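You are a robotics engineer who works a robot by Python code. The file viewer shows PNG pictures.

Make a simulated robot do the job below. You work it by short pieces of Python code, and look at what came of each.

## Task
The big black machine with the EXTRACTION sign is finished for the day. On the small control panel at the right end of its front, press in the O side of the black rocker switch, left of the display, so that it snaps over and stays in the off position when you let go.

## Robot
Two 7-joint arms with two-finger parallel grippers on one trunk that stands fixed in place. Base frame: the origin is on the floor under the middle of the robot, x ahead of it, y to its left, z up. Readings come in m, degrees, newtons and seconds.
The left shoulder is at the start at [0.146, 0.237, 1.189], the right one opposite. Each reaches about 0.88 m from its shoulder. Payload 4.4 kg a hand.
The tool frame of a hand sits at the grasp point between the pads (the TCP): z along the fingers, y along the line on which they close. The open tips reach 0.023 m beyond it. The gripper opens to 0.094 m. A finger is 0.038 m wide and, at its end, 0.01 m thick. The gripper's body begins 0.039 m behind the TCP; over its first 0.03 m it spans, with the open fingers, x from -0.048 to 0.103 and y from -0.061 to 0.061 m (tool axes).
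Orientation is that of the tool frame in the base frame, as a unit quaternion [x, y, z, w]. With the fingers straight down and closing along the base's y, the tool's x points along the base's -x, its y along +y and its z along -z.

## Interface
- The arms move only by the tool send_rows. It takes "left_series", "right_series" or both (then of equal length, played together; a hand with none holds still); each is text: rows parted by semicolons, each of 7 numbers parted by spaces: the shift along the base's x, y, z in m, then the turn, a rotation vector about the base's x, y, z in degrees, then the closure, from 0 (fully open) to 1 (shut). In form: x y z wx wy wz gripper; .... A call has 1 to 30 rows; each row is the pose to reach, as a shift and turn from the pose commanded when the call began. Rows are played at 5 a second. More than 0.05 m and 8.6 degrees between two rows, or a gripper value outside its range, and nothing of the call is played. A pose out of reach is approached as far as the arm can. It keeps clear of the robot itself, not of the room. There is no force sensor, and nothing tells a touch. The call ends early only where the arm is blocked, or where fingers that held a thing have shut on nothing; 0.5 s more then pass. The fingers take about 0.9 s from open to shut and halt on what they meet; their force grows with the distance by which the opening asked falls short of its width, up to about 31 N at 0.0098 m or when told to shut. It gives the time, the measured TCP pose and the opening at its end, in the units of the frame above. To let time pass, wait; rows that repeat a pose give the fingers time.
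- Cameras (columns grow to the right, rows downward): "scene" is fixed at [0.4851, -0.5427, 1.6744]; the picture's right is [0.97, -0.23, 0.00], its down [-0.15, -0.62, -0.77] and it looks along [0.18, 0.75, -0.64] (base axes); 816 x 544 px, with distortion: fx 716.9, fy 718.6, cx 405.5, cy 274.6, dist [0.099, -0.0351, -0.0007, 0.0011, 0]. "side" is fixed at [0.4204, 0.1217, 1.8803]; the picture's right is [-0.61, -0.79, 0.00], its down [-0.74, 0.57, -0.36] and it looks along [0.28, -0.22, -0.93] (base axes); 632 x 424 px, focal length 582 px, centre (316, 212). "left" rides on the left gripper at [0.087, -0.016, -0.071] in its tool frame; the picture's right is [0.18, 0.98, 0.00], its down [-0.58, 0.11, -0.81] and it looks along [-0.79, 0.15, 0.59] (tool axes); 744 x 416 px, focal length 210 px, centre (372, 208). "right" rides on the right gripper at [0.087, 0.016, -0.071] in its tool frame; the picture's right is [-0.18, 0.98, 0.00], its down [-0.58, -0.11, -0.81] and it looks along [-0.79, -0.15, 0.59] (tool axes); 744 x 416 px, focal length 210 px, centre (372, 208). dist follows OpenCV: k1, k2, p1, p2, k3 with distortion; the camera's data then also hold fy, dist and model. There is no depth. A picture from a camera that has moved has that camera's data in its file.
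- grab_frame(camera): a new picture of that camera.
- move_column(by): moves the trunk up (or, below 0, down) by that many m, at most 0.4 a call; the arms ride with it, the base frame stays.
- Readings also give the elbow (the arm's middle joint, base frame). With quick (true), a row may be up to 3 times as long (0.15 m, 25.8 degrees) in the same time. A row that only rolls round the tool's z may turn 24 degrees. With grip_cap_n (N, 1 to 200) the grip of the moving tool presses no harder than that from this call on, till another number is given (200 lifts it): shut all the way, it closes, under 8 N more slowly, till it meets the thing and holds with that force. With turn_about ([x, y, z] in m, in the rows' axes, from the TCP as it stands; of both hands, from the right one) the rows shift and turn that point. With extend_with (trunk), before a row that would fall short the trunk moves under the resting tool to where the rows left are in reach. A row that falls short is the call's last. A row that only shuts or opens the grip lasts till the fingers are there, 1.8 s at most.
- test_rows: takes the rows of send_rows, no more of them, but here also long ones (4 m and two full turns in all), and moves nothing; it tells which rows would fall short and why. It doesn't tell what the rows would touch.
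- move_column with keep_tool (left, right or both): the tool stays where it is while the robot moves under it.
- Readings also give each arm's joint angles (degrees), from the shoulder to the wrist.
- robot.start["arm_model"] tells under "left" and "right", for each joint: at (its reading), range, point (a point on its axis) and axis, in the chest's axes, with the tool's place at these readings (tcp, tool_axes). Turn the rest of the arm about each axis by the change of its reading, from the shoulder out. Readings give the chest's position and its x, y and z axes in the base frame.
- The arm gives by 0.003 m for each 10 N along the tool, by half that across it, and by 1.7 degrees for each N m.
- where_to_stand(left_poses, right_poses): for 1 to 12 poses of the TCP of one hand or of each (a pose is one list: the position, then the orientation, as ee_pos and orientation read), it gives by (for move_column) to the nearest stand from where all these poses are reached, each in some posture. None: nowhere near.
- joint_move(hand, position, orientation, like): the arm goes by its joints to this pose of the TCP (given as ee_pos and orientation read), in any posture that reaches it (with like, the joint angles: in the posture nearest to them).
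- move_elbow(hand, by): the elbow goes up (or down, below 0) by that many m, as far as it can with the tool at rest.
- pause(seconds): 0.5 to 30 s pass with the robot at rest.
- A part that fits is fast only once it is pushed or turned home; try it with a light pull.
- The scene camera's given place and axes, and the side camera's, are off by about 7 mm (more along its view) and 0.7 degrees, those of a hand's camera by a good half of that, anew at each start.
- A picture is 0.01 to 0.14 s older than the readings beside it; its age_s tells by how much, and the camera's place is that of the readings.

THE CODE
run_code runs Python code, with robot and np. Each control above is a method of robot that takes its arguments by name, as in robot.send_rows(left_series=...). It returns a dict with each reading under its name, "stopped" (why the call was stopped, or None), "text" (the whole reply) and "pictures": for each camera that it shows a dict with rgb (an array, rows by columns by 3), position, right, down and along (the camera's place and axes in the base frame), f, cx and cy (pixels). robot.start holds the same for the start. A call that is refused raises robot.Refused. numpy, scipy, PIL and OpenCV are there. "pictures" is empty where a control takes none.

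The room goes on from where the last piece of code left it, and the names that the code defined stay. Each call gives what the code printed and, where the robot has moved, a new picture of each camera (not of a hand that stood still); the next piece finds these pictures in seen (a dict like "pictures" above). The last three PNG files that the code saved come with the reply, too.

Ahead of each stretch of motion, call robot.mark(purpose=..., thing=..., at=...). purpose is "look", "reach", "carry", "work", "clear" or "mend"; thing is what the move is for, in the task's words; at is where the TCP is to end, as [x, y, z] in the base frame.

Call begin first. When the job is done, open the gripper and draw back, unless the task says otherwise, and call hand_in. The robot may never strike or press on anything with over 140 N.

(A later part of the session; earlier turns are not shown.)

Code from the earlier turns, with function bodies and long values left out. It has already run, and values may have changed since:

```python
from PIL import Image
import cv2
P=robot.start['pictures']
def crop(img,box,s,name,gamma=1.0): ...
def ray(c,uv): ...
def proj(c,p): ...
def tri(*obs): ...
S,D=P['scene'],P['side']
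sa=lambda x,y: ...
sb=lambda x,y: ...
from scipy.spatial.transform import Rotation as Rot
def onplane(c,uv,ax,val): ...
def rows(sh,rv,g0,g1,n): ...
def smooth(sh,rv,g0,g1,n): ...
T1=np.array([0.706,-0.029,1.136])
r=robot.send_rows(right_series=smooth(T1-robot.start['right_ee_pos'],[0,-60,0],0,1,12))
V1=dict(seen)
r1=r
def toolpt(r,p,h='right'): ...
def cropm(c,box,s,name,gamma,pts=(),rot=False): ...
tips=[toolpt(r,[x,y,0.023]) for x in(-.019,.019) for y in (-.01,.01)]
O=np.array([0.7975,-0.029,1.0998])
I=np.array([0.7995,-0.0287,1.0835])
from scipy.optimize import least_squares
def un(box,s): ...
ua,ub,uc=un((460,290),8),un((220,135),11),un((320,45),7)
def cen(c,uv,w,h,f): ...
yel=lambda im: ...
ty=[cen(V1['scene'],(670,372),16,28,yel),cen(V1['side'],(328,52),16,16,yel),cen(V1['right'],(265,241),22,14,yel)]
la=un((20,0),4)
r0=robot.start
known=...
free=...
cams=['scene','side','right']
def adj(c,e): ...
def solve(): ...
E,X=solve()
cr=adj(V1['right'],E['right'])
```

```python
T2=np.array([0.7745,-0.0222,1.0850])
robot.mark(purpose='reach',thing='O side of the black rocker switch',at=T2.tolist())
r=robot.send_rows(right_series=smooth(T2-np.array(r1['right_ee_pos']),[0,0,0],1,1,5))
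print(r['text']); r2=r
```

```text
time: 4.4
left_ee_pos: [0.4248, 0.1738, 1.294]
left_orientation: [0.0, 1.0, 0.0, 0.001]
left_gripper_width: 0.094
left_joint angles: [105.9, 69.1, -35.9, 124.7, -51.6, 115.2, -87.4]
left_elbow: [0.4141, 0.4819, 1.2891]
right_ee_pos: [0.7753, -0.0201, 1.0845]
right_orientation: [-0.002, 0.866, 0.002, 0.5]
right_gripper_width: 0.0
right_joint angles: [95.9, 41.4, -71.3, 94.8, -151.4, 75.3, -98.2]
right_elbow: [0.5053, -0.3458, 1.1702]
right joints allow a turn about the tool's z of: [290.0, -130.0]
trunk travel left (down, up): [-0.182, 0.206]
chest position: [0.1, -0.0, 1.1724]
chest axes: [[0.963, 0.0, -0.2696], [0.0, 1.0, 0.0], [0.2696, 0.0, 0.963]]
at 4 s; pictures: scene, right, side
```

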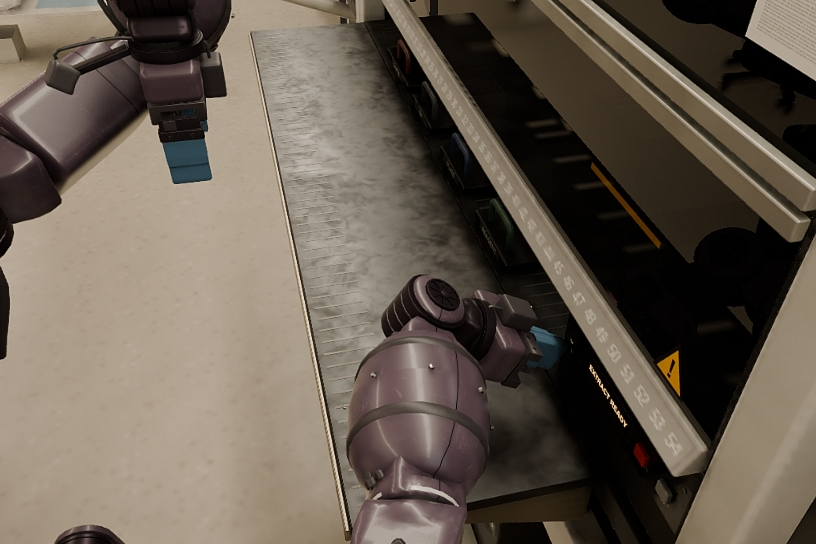

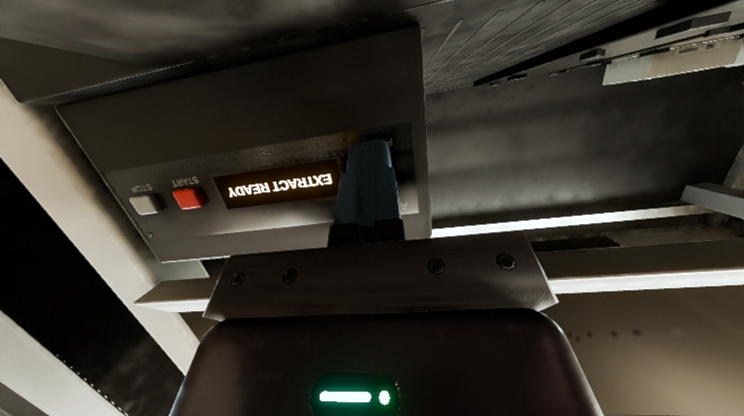

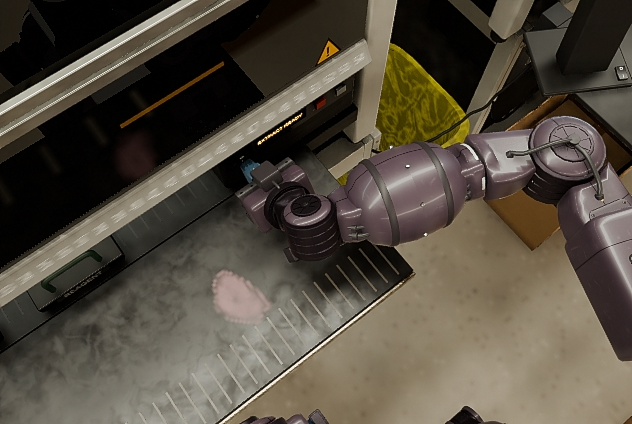

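```python
V2=dict(seen)
tips=[toolpt(r2,[x,y,0.023]) for x in(-.019,.019) for y in (-.01,.01)]
O,I=X['O'],X['I']
cropm(adj(V2['scene'],E['scene']),(520,305,610,385),11,'a.png',0.5,tips+[O,I])
cropm(adj(V2['side'],E['side']),(215,130,285,195),13,'b.png',0.5,tips+[O,I])
cropm(adj(V2['right'],E['right']),(310,85,440,205),7,'c.png',0.45,tips+[O,I])
```

```text
a.png [ 0.8048 -0.0299  1.0894] [567.2586 345.793 ] [524.8443 453.7226]
a.png [ 0.8047 -0.0099  1.0895] [560.1041 333.6857] [446.1447 320.5431]
a.png [ 0.7858 -0.03    1.0565] [547.7022 368.5533] [309.7237 704.0863]
a.png [ 0.7857 -0.01    1.0566] [541.0449 356.2831] [236.4941 569.1137]
a.png [ 0.8129 -0.0224  1.0889] [571.1847 340.4032] [568.0312 394.4351]
a.png [ 0.8152 -0.0224  1.0726] [570.8972 350.0943] [564.8688 501.0378]
b.png [ 0.8048 -0.0299  1.0894] [248.5879 157.6675] [442.6429 365.6775]
b.png [ 0.8047 -0.0099  1.0895] [237.8441 165.0167] [302.973  461.2175]
b.png [ 0.7858 -0.03    1.0565] [258.1192 175.7099] [566.5491 600.229 ]
b.png [ 0.7857 -0.01    1.0566] [247.7186 182.9421] [431.3418 694.2479]
b.png [ 0.8129 -0.0224  1.0889] [241.5149 156.7746] [350.6931 354.0703]
b.png [ 0.8152 -0.0224  1.0726] [242.009  160.4836] [357.1172 402.2866]
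c.png [ 0.8048 -0.0299  1.0894] [364.2877 191.538 ] [383.0142 748.7663]
c.png [ 0.8047 -0.0099  1.0895] [393.9437 187.9902] [590.6062 723.9315]
c.png [ 0.7858 -0.03    1.0565] [349.0987 145.3079] [276.6911 425.1553]
c.png [ 0.7857 -0.01    1.0566] [386.5585 139.4996] [538.9096 384.4969]
c.png [ 0.8129 -0.0224  1.0889] [376.039  185.6428] [465.2727 707.4995]
c.png [ 0.8152 -0.0224  1.0726] [372.7272 161.9129] [442.0907 541.3902]
at 4 s; pictures: a.png, b.png, c.png
```

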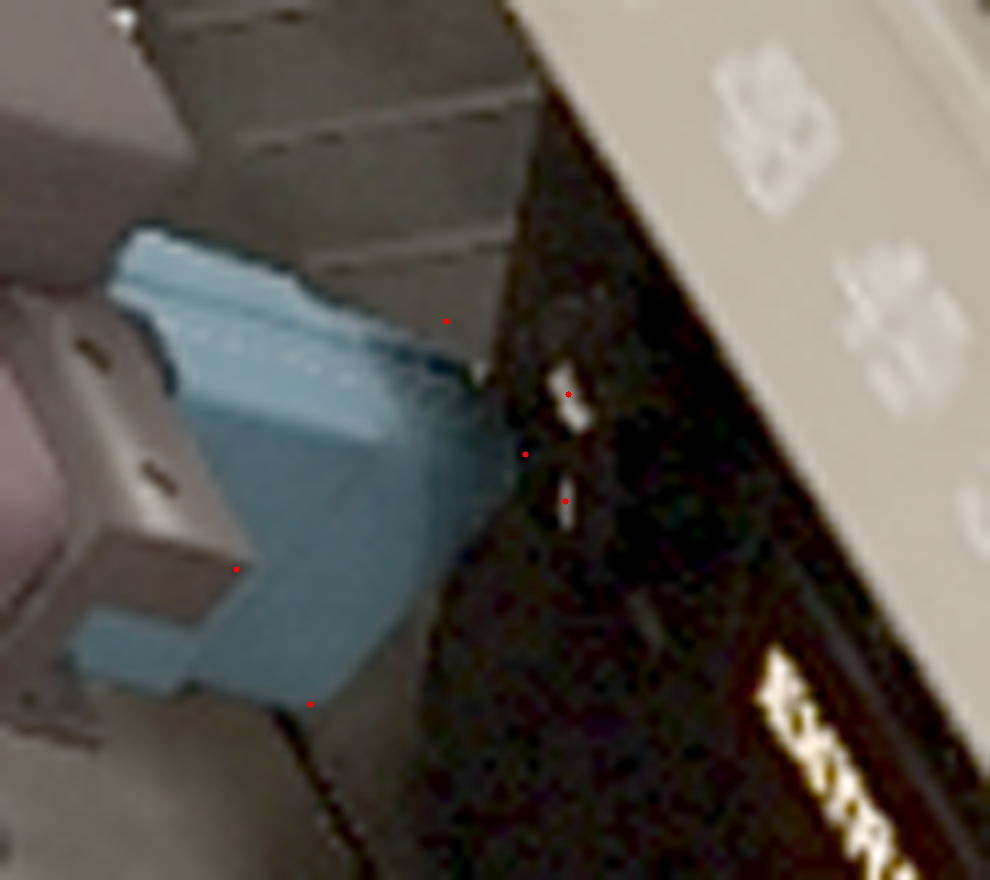

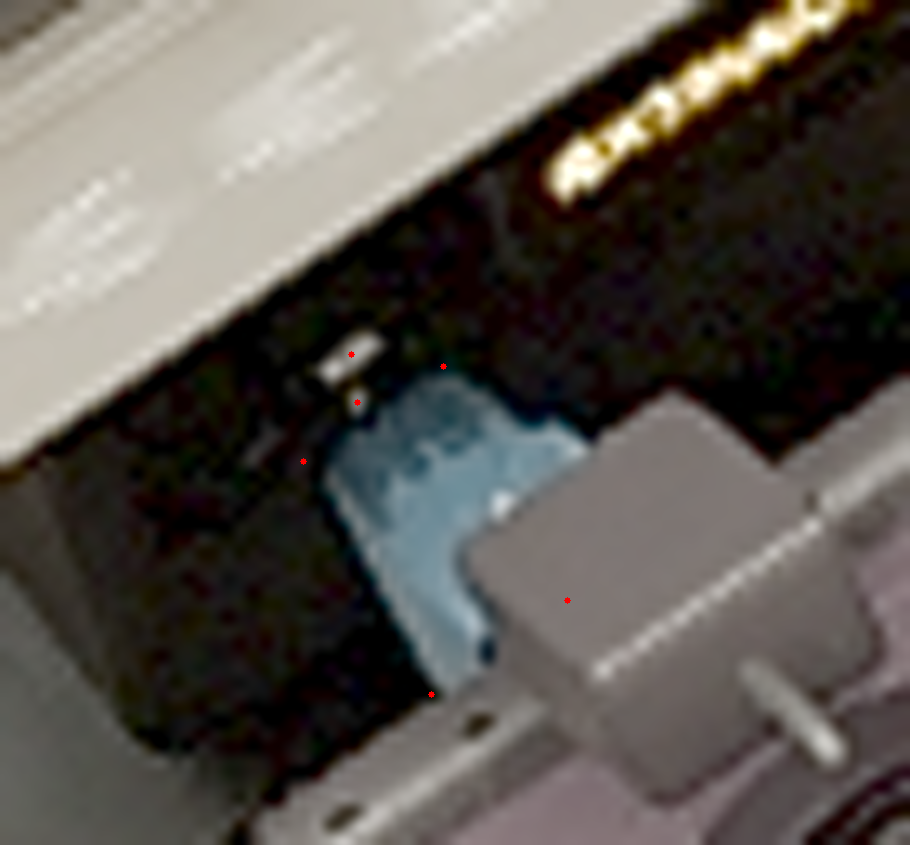

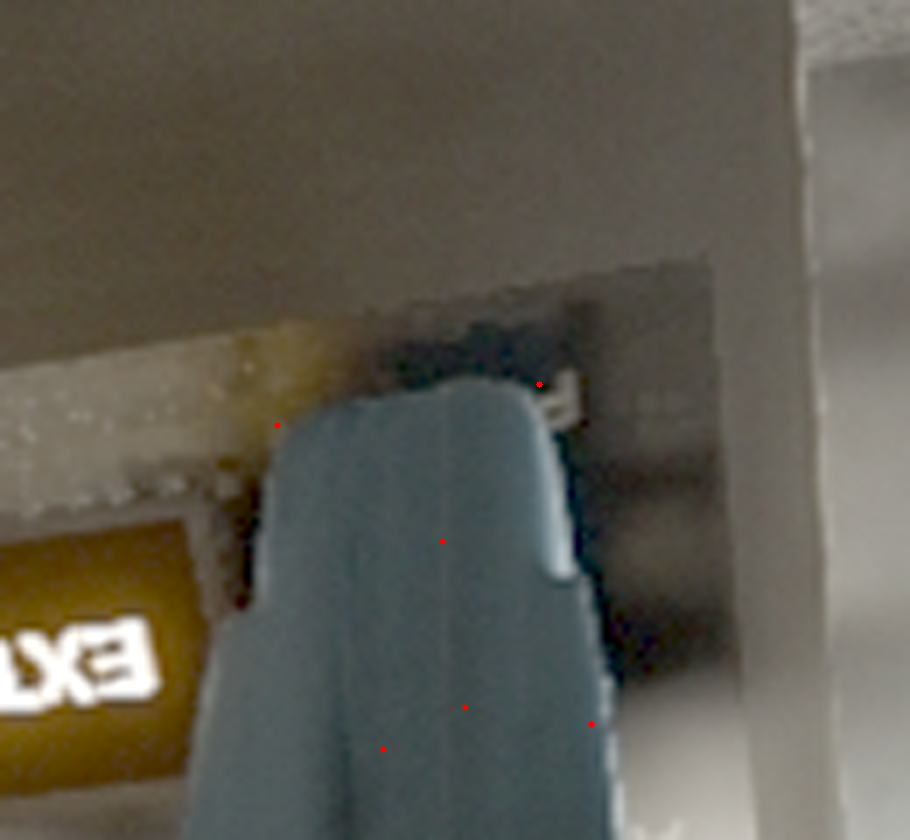

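```python
robot.mark(purpose='work',thing='O side of the black rocker switch',at=[0.7898,-0.0211,1.0855])
r=robot.send_rows(right_series='0.004 -0.0006 0.0006 0 0 0 1;0.008 -0.001 0.001 0 0 0 1;0.0105 -0.001 0.001 0 0 0 1;0.0128 -0.001 0.001 0 0 0 1;0.0145 -0.001 0.001 0 0 0 1')
print(r['text']); r3=r
V3={k:robot.grab_frame(camera=k)['pictures'][k] for k in cams}
tips=[toolpt(r3,[x,y,0.023]) for x in(-.019,.019) for y in (-.01,.01)]
cropm(adj(V3['scene'],E['scene']),(520,305,610,385),11,'a.png',0.5,tips+[O,I])
cropm(adj(V3['side'],E['side']),(215,130,285,195),13,'b.png',0.5,tips+[O,I])
```

```text
time: 5.5
left_ee_pos: [0.4247, 0.1748, 1.2955]
left_orientation: [0.0, 1.0, 0.0, 0.001]
left_gripper_width: 0.094
left_joint angles: [105.9, 69.1, -35.9, 124.7, -51.6, 115.2, -87.4]
left_elbow: [0.4141, 0.4819, 1.2891]
right_ee_pos: [0.7851, -0.0218, 1.0863]
right_orientation: [-0.002, 0.866, 0.002, 0.5]
right_gripper_width: 0.0
right_joint angles: [96.2, 40.9, -71.3, 92.5, -151.0, 73.8, -99.2]
right_elbow: [0.5092, -0.3394, 1.1707]
right joints allow a turn about the tool's z of: [290.0, -120.0]
trunk travel left (down, up): [-0.182, 0.206]
chest position: [0.0994, 0.0007, 1.1737]
chest axes: [[0.9632, 0.0, -0.2689], [0.0, 1.0, 0.0], [0.2689, 0.0, 0.9632]]
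a.png [ 0.8146 -0.0316  1.0912] [576.2308 344.3351] [623.5388 437.6856]
a.png [ 0.8145 -0.0116  1.0913] [568.8987 332.2392] [542.8852 304.6307]
a.png [ 0.7956 -0.0317  1.0583] [556.4466 367.1486] [405.9128 688.6351]
a.png [ 0.7955 -0.0117  1.0584] [549.6207 354.8891] [330.8272 553.7797]
a.png [ 0.8129 -0.0224  1.0889] [571.1847 340.4032] [568.0312 394.4351]
a.png [ 0.8152 -0.0224  1.0726] [570.8972 350.0943] [564.8688 501.0378]
b.png [ 0.8146 -0.0316  1.0912] [245.6426 151.9676] [404.3535 291.5786]
b.png [ 0.8145 -0.0116  1.0913] [234.9032 159.2758] [264.7415 386.585 ]
b.png [ 0.7956 -0.0317  1.0583] [255.2386 170.136 ] [529.1017 527.7685]
b.png [ 0.7955 -0.0117  1.0584] [244.8421 177.3292] [393.9471 621.2791]
b.png [ 0.8129 -0.0224  1.0889] [241.5149 156.7746] [350.6931 354.0703]
b.png [ 0.8152 -0.0224  1.0726] [242.009  160.4836] [357.1172 402.2866]
at 6 s; pictures: scene, right, side, a.png, b.png
```

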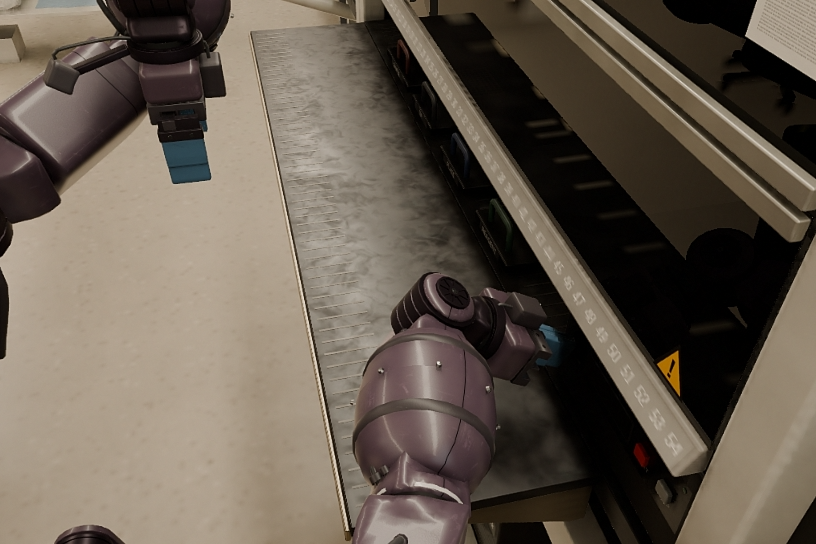

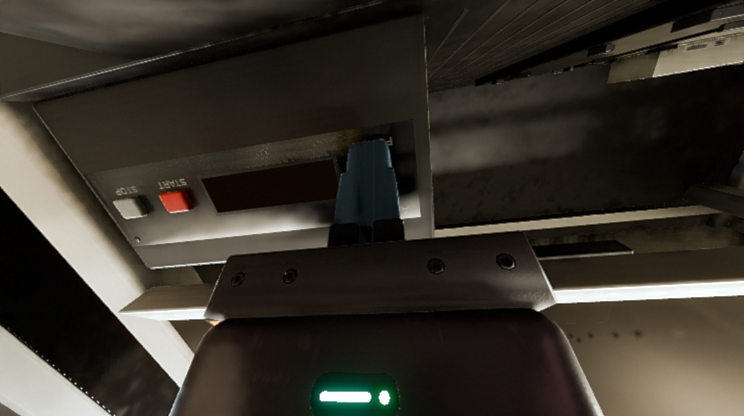

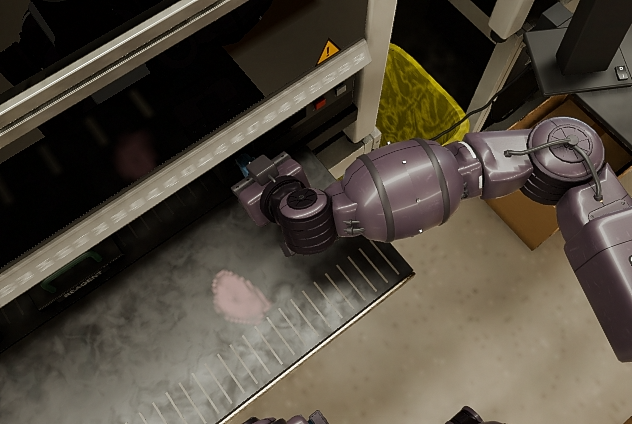

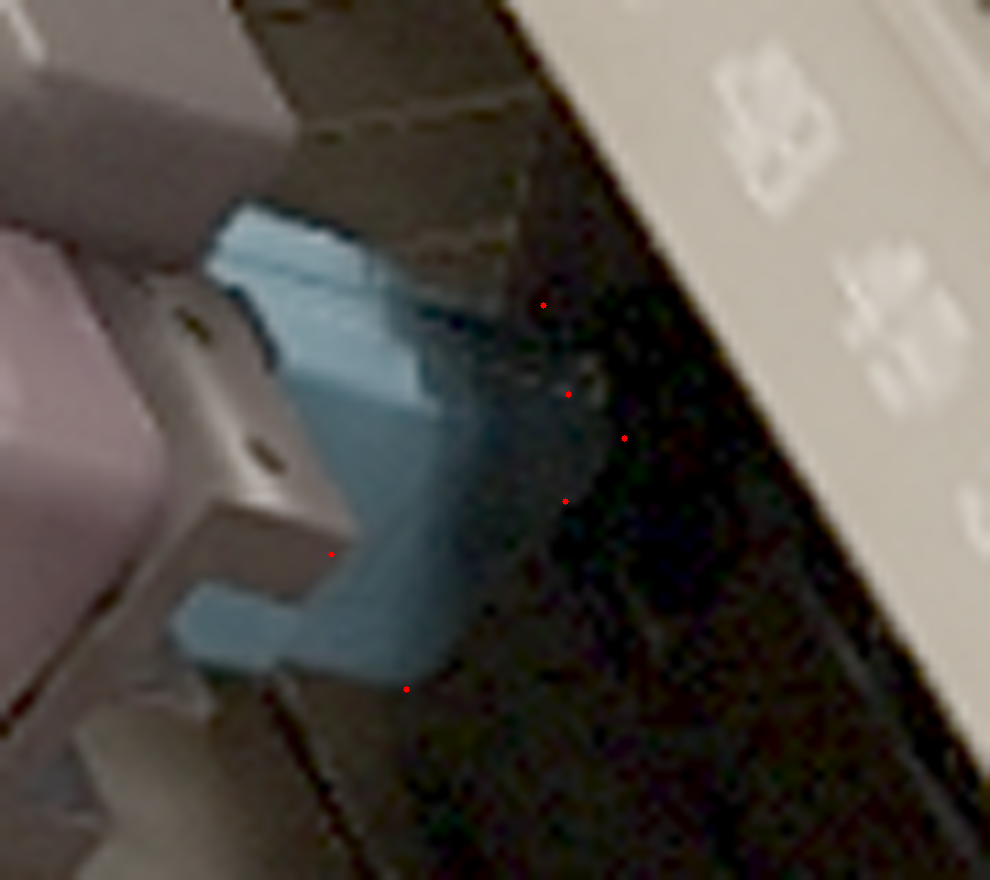

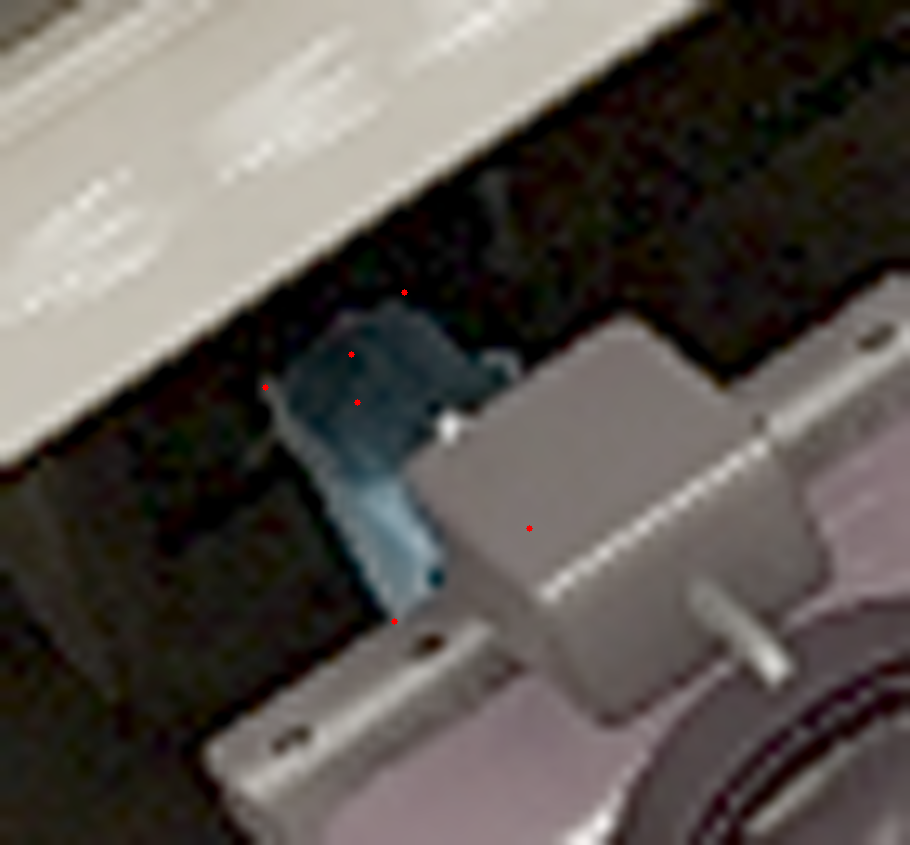

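```python
robot.mark(purpose='clear',thing='black rocker switch',at=[0.690,-0.021,1.1355])
r=robot.send_rows(right_series='-0.007 0 0 0 0 0 1;-0.024 0 0.006 0 0 0 1;-0.048 0 0.02 0 0 0 0.7;-0.073 0 0.035 0 0 0 0.4;-0.092 0 0.046 0 0 0 0.1;-0.1 0 0.05 0 0 0 0')
print(r['text']); r4=r
```

```text
time: 7.1
left_ee_pos: [0.4241, 0.1748, 1.2946]
left_orientation: [0.0, 1.0, 0.0, 0.001]
left_gripper_width: 0.094
left_joint angles: [105.9, 69.1, -35.9, 124.7, -51.6, 115.2, -87.4]
left_elbow: [0.4141, 0.4819, 1.2891]
right_ee_pos: [0.6873, -0.0232, 1.1371]
right_orientation: [0.001, 0.867, 0.002, 0.499]
right_gripper_width: 0.0937
right_joint angles: [99.2, 46.3, -68.4, 112.2, -146.4, 88.8, -93.5]
right_elbow: [0.4957, -0.3679, 1.2011]
right joints allow a turn about the tool's z of: [290.0, -130.0]
trunk travel left (down, up): [-0.182, 0.206]
chest position: [0.1007, -0.0014, 1.1736]
chest axes: [[0.9629, 0.0, -0.2698], [0.0, 1.0, 0.0], [0.2698, 0.0, 0.9629]]
at 7 s; pictures: scene, right, side
```

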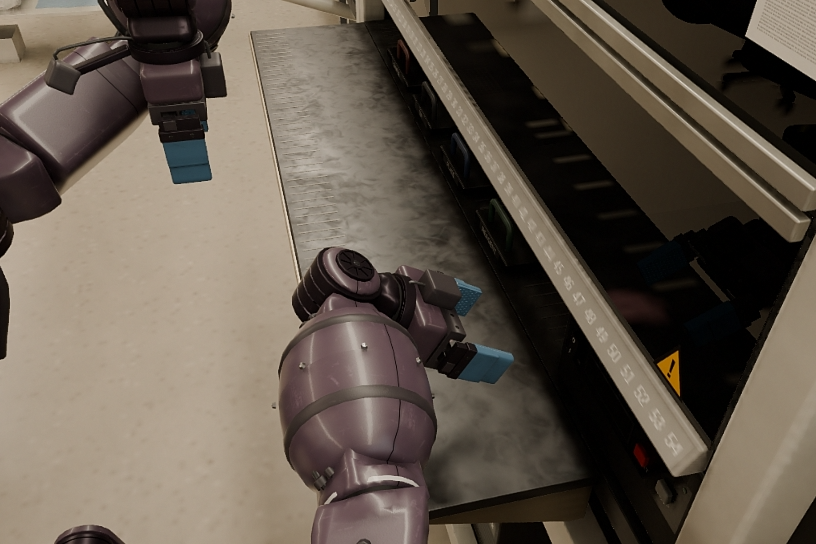

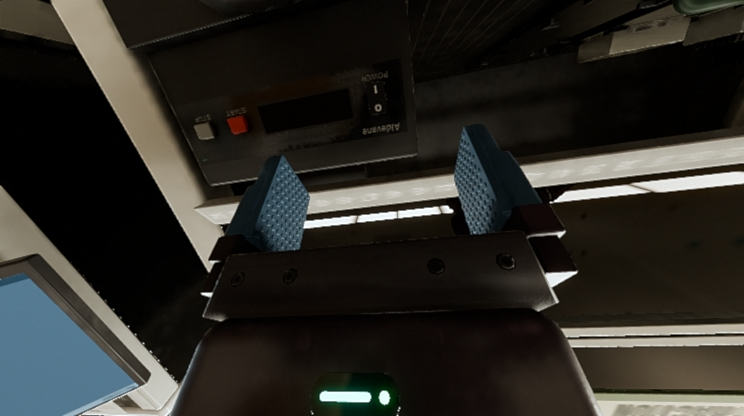

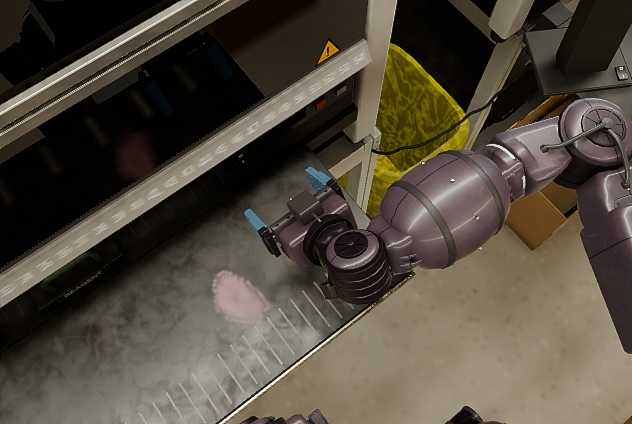

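```python
G={k:robot.grab_frame(camera=k) for k in cams}
V4={k:G[k]['pictures'][k] for k in cams}
print(G['right']['text'])
cropm(adj(V4['scene'],E['scene']),(550,320,600,370),16,'a.png',0.45,[O,I])
cropm(adj(V4['side'],E['side']),(220,138,265,178),18,'b.png',0.45,[O,I])
cropm(adj(V4['right'],E['right']),(170,30,440,180),4,'c.png',0.5,[],rot=True)
```

```text
taken
a.png [ 0.8129 -0.0224  1.0889] [571.1847 340.4032] [346.4545 333.951 ]
a.png [ 0.8152 -0.0224  1.0726] [570.8972 350.0943] [341.8546 489.0095]
b.png [ 0.8129 -0.0224  1.0889] [241.5149 156.7746] [395.7673 346.4435]
b.png [ 0.8152 -0.0224  1.0726] [242.009  160.4836] [404.6623 413.2046]
at 7 s; pictures: a.png, b.png, c.png
```

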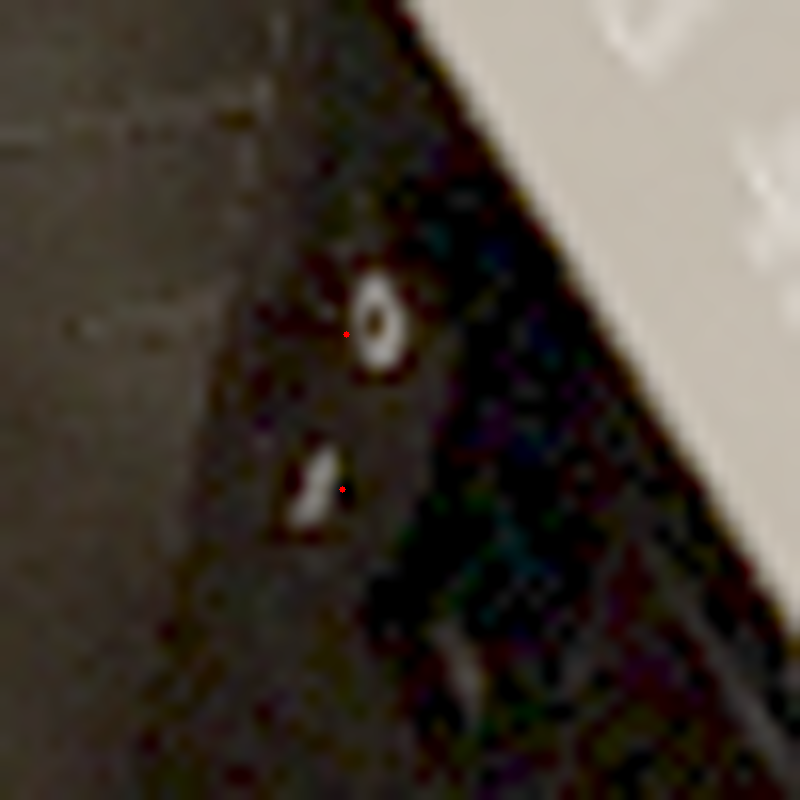

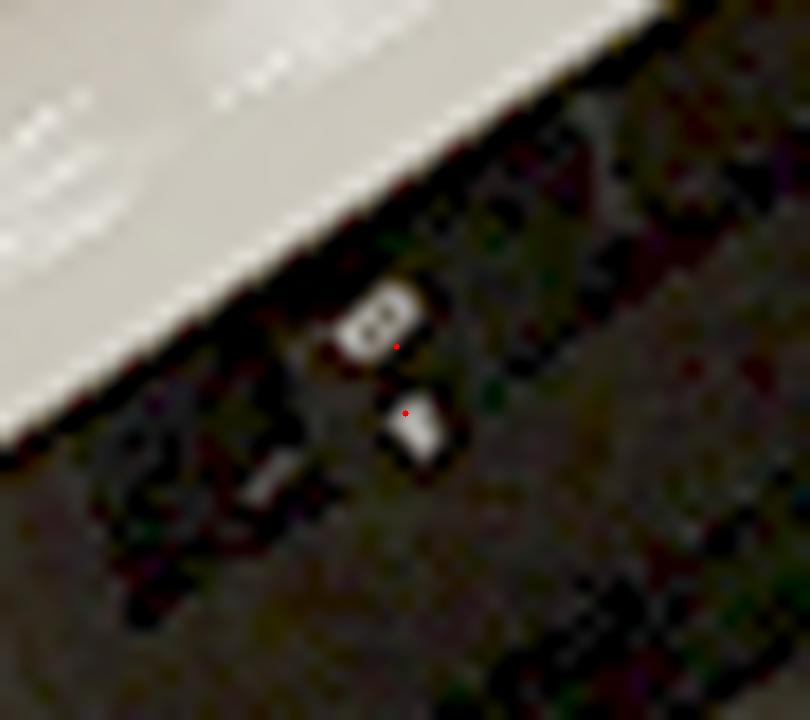

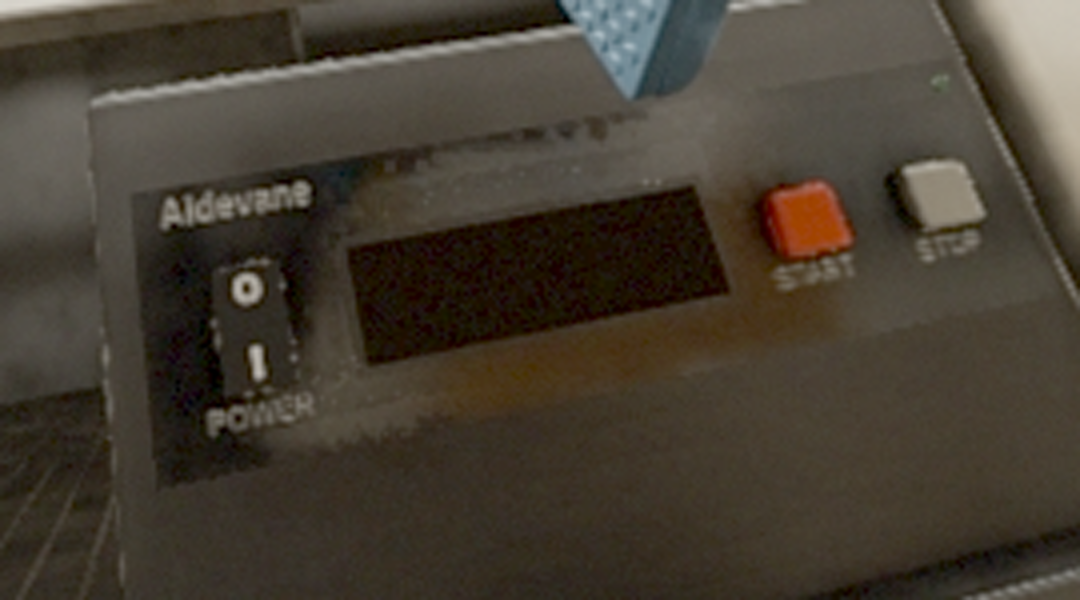

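Request:
hand_in()

```text
Handed in.
```

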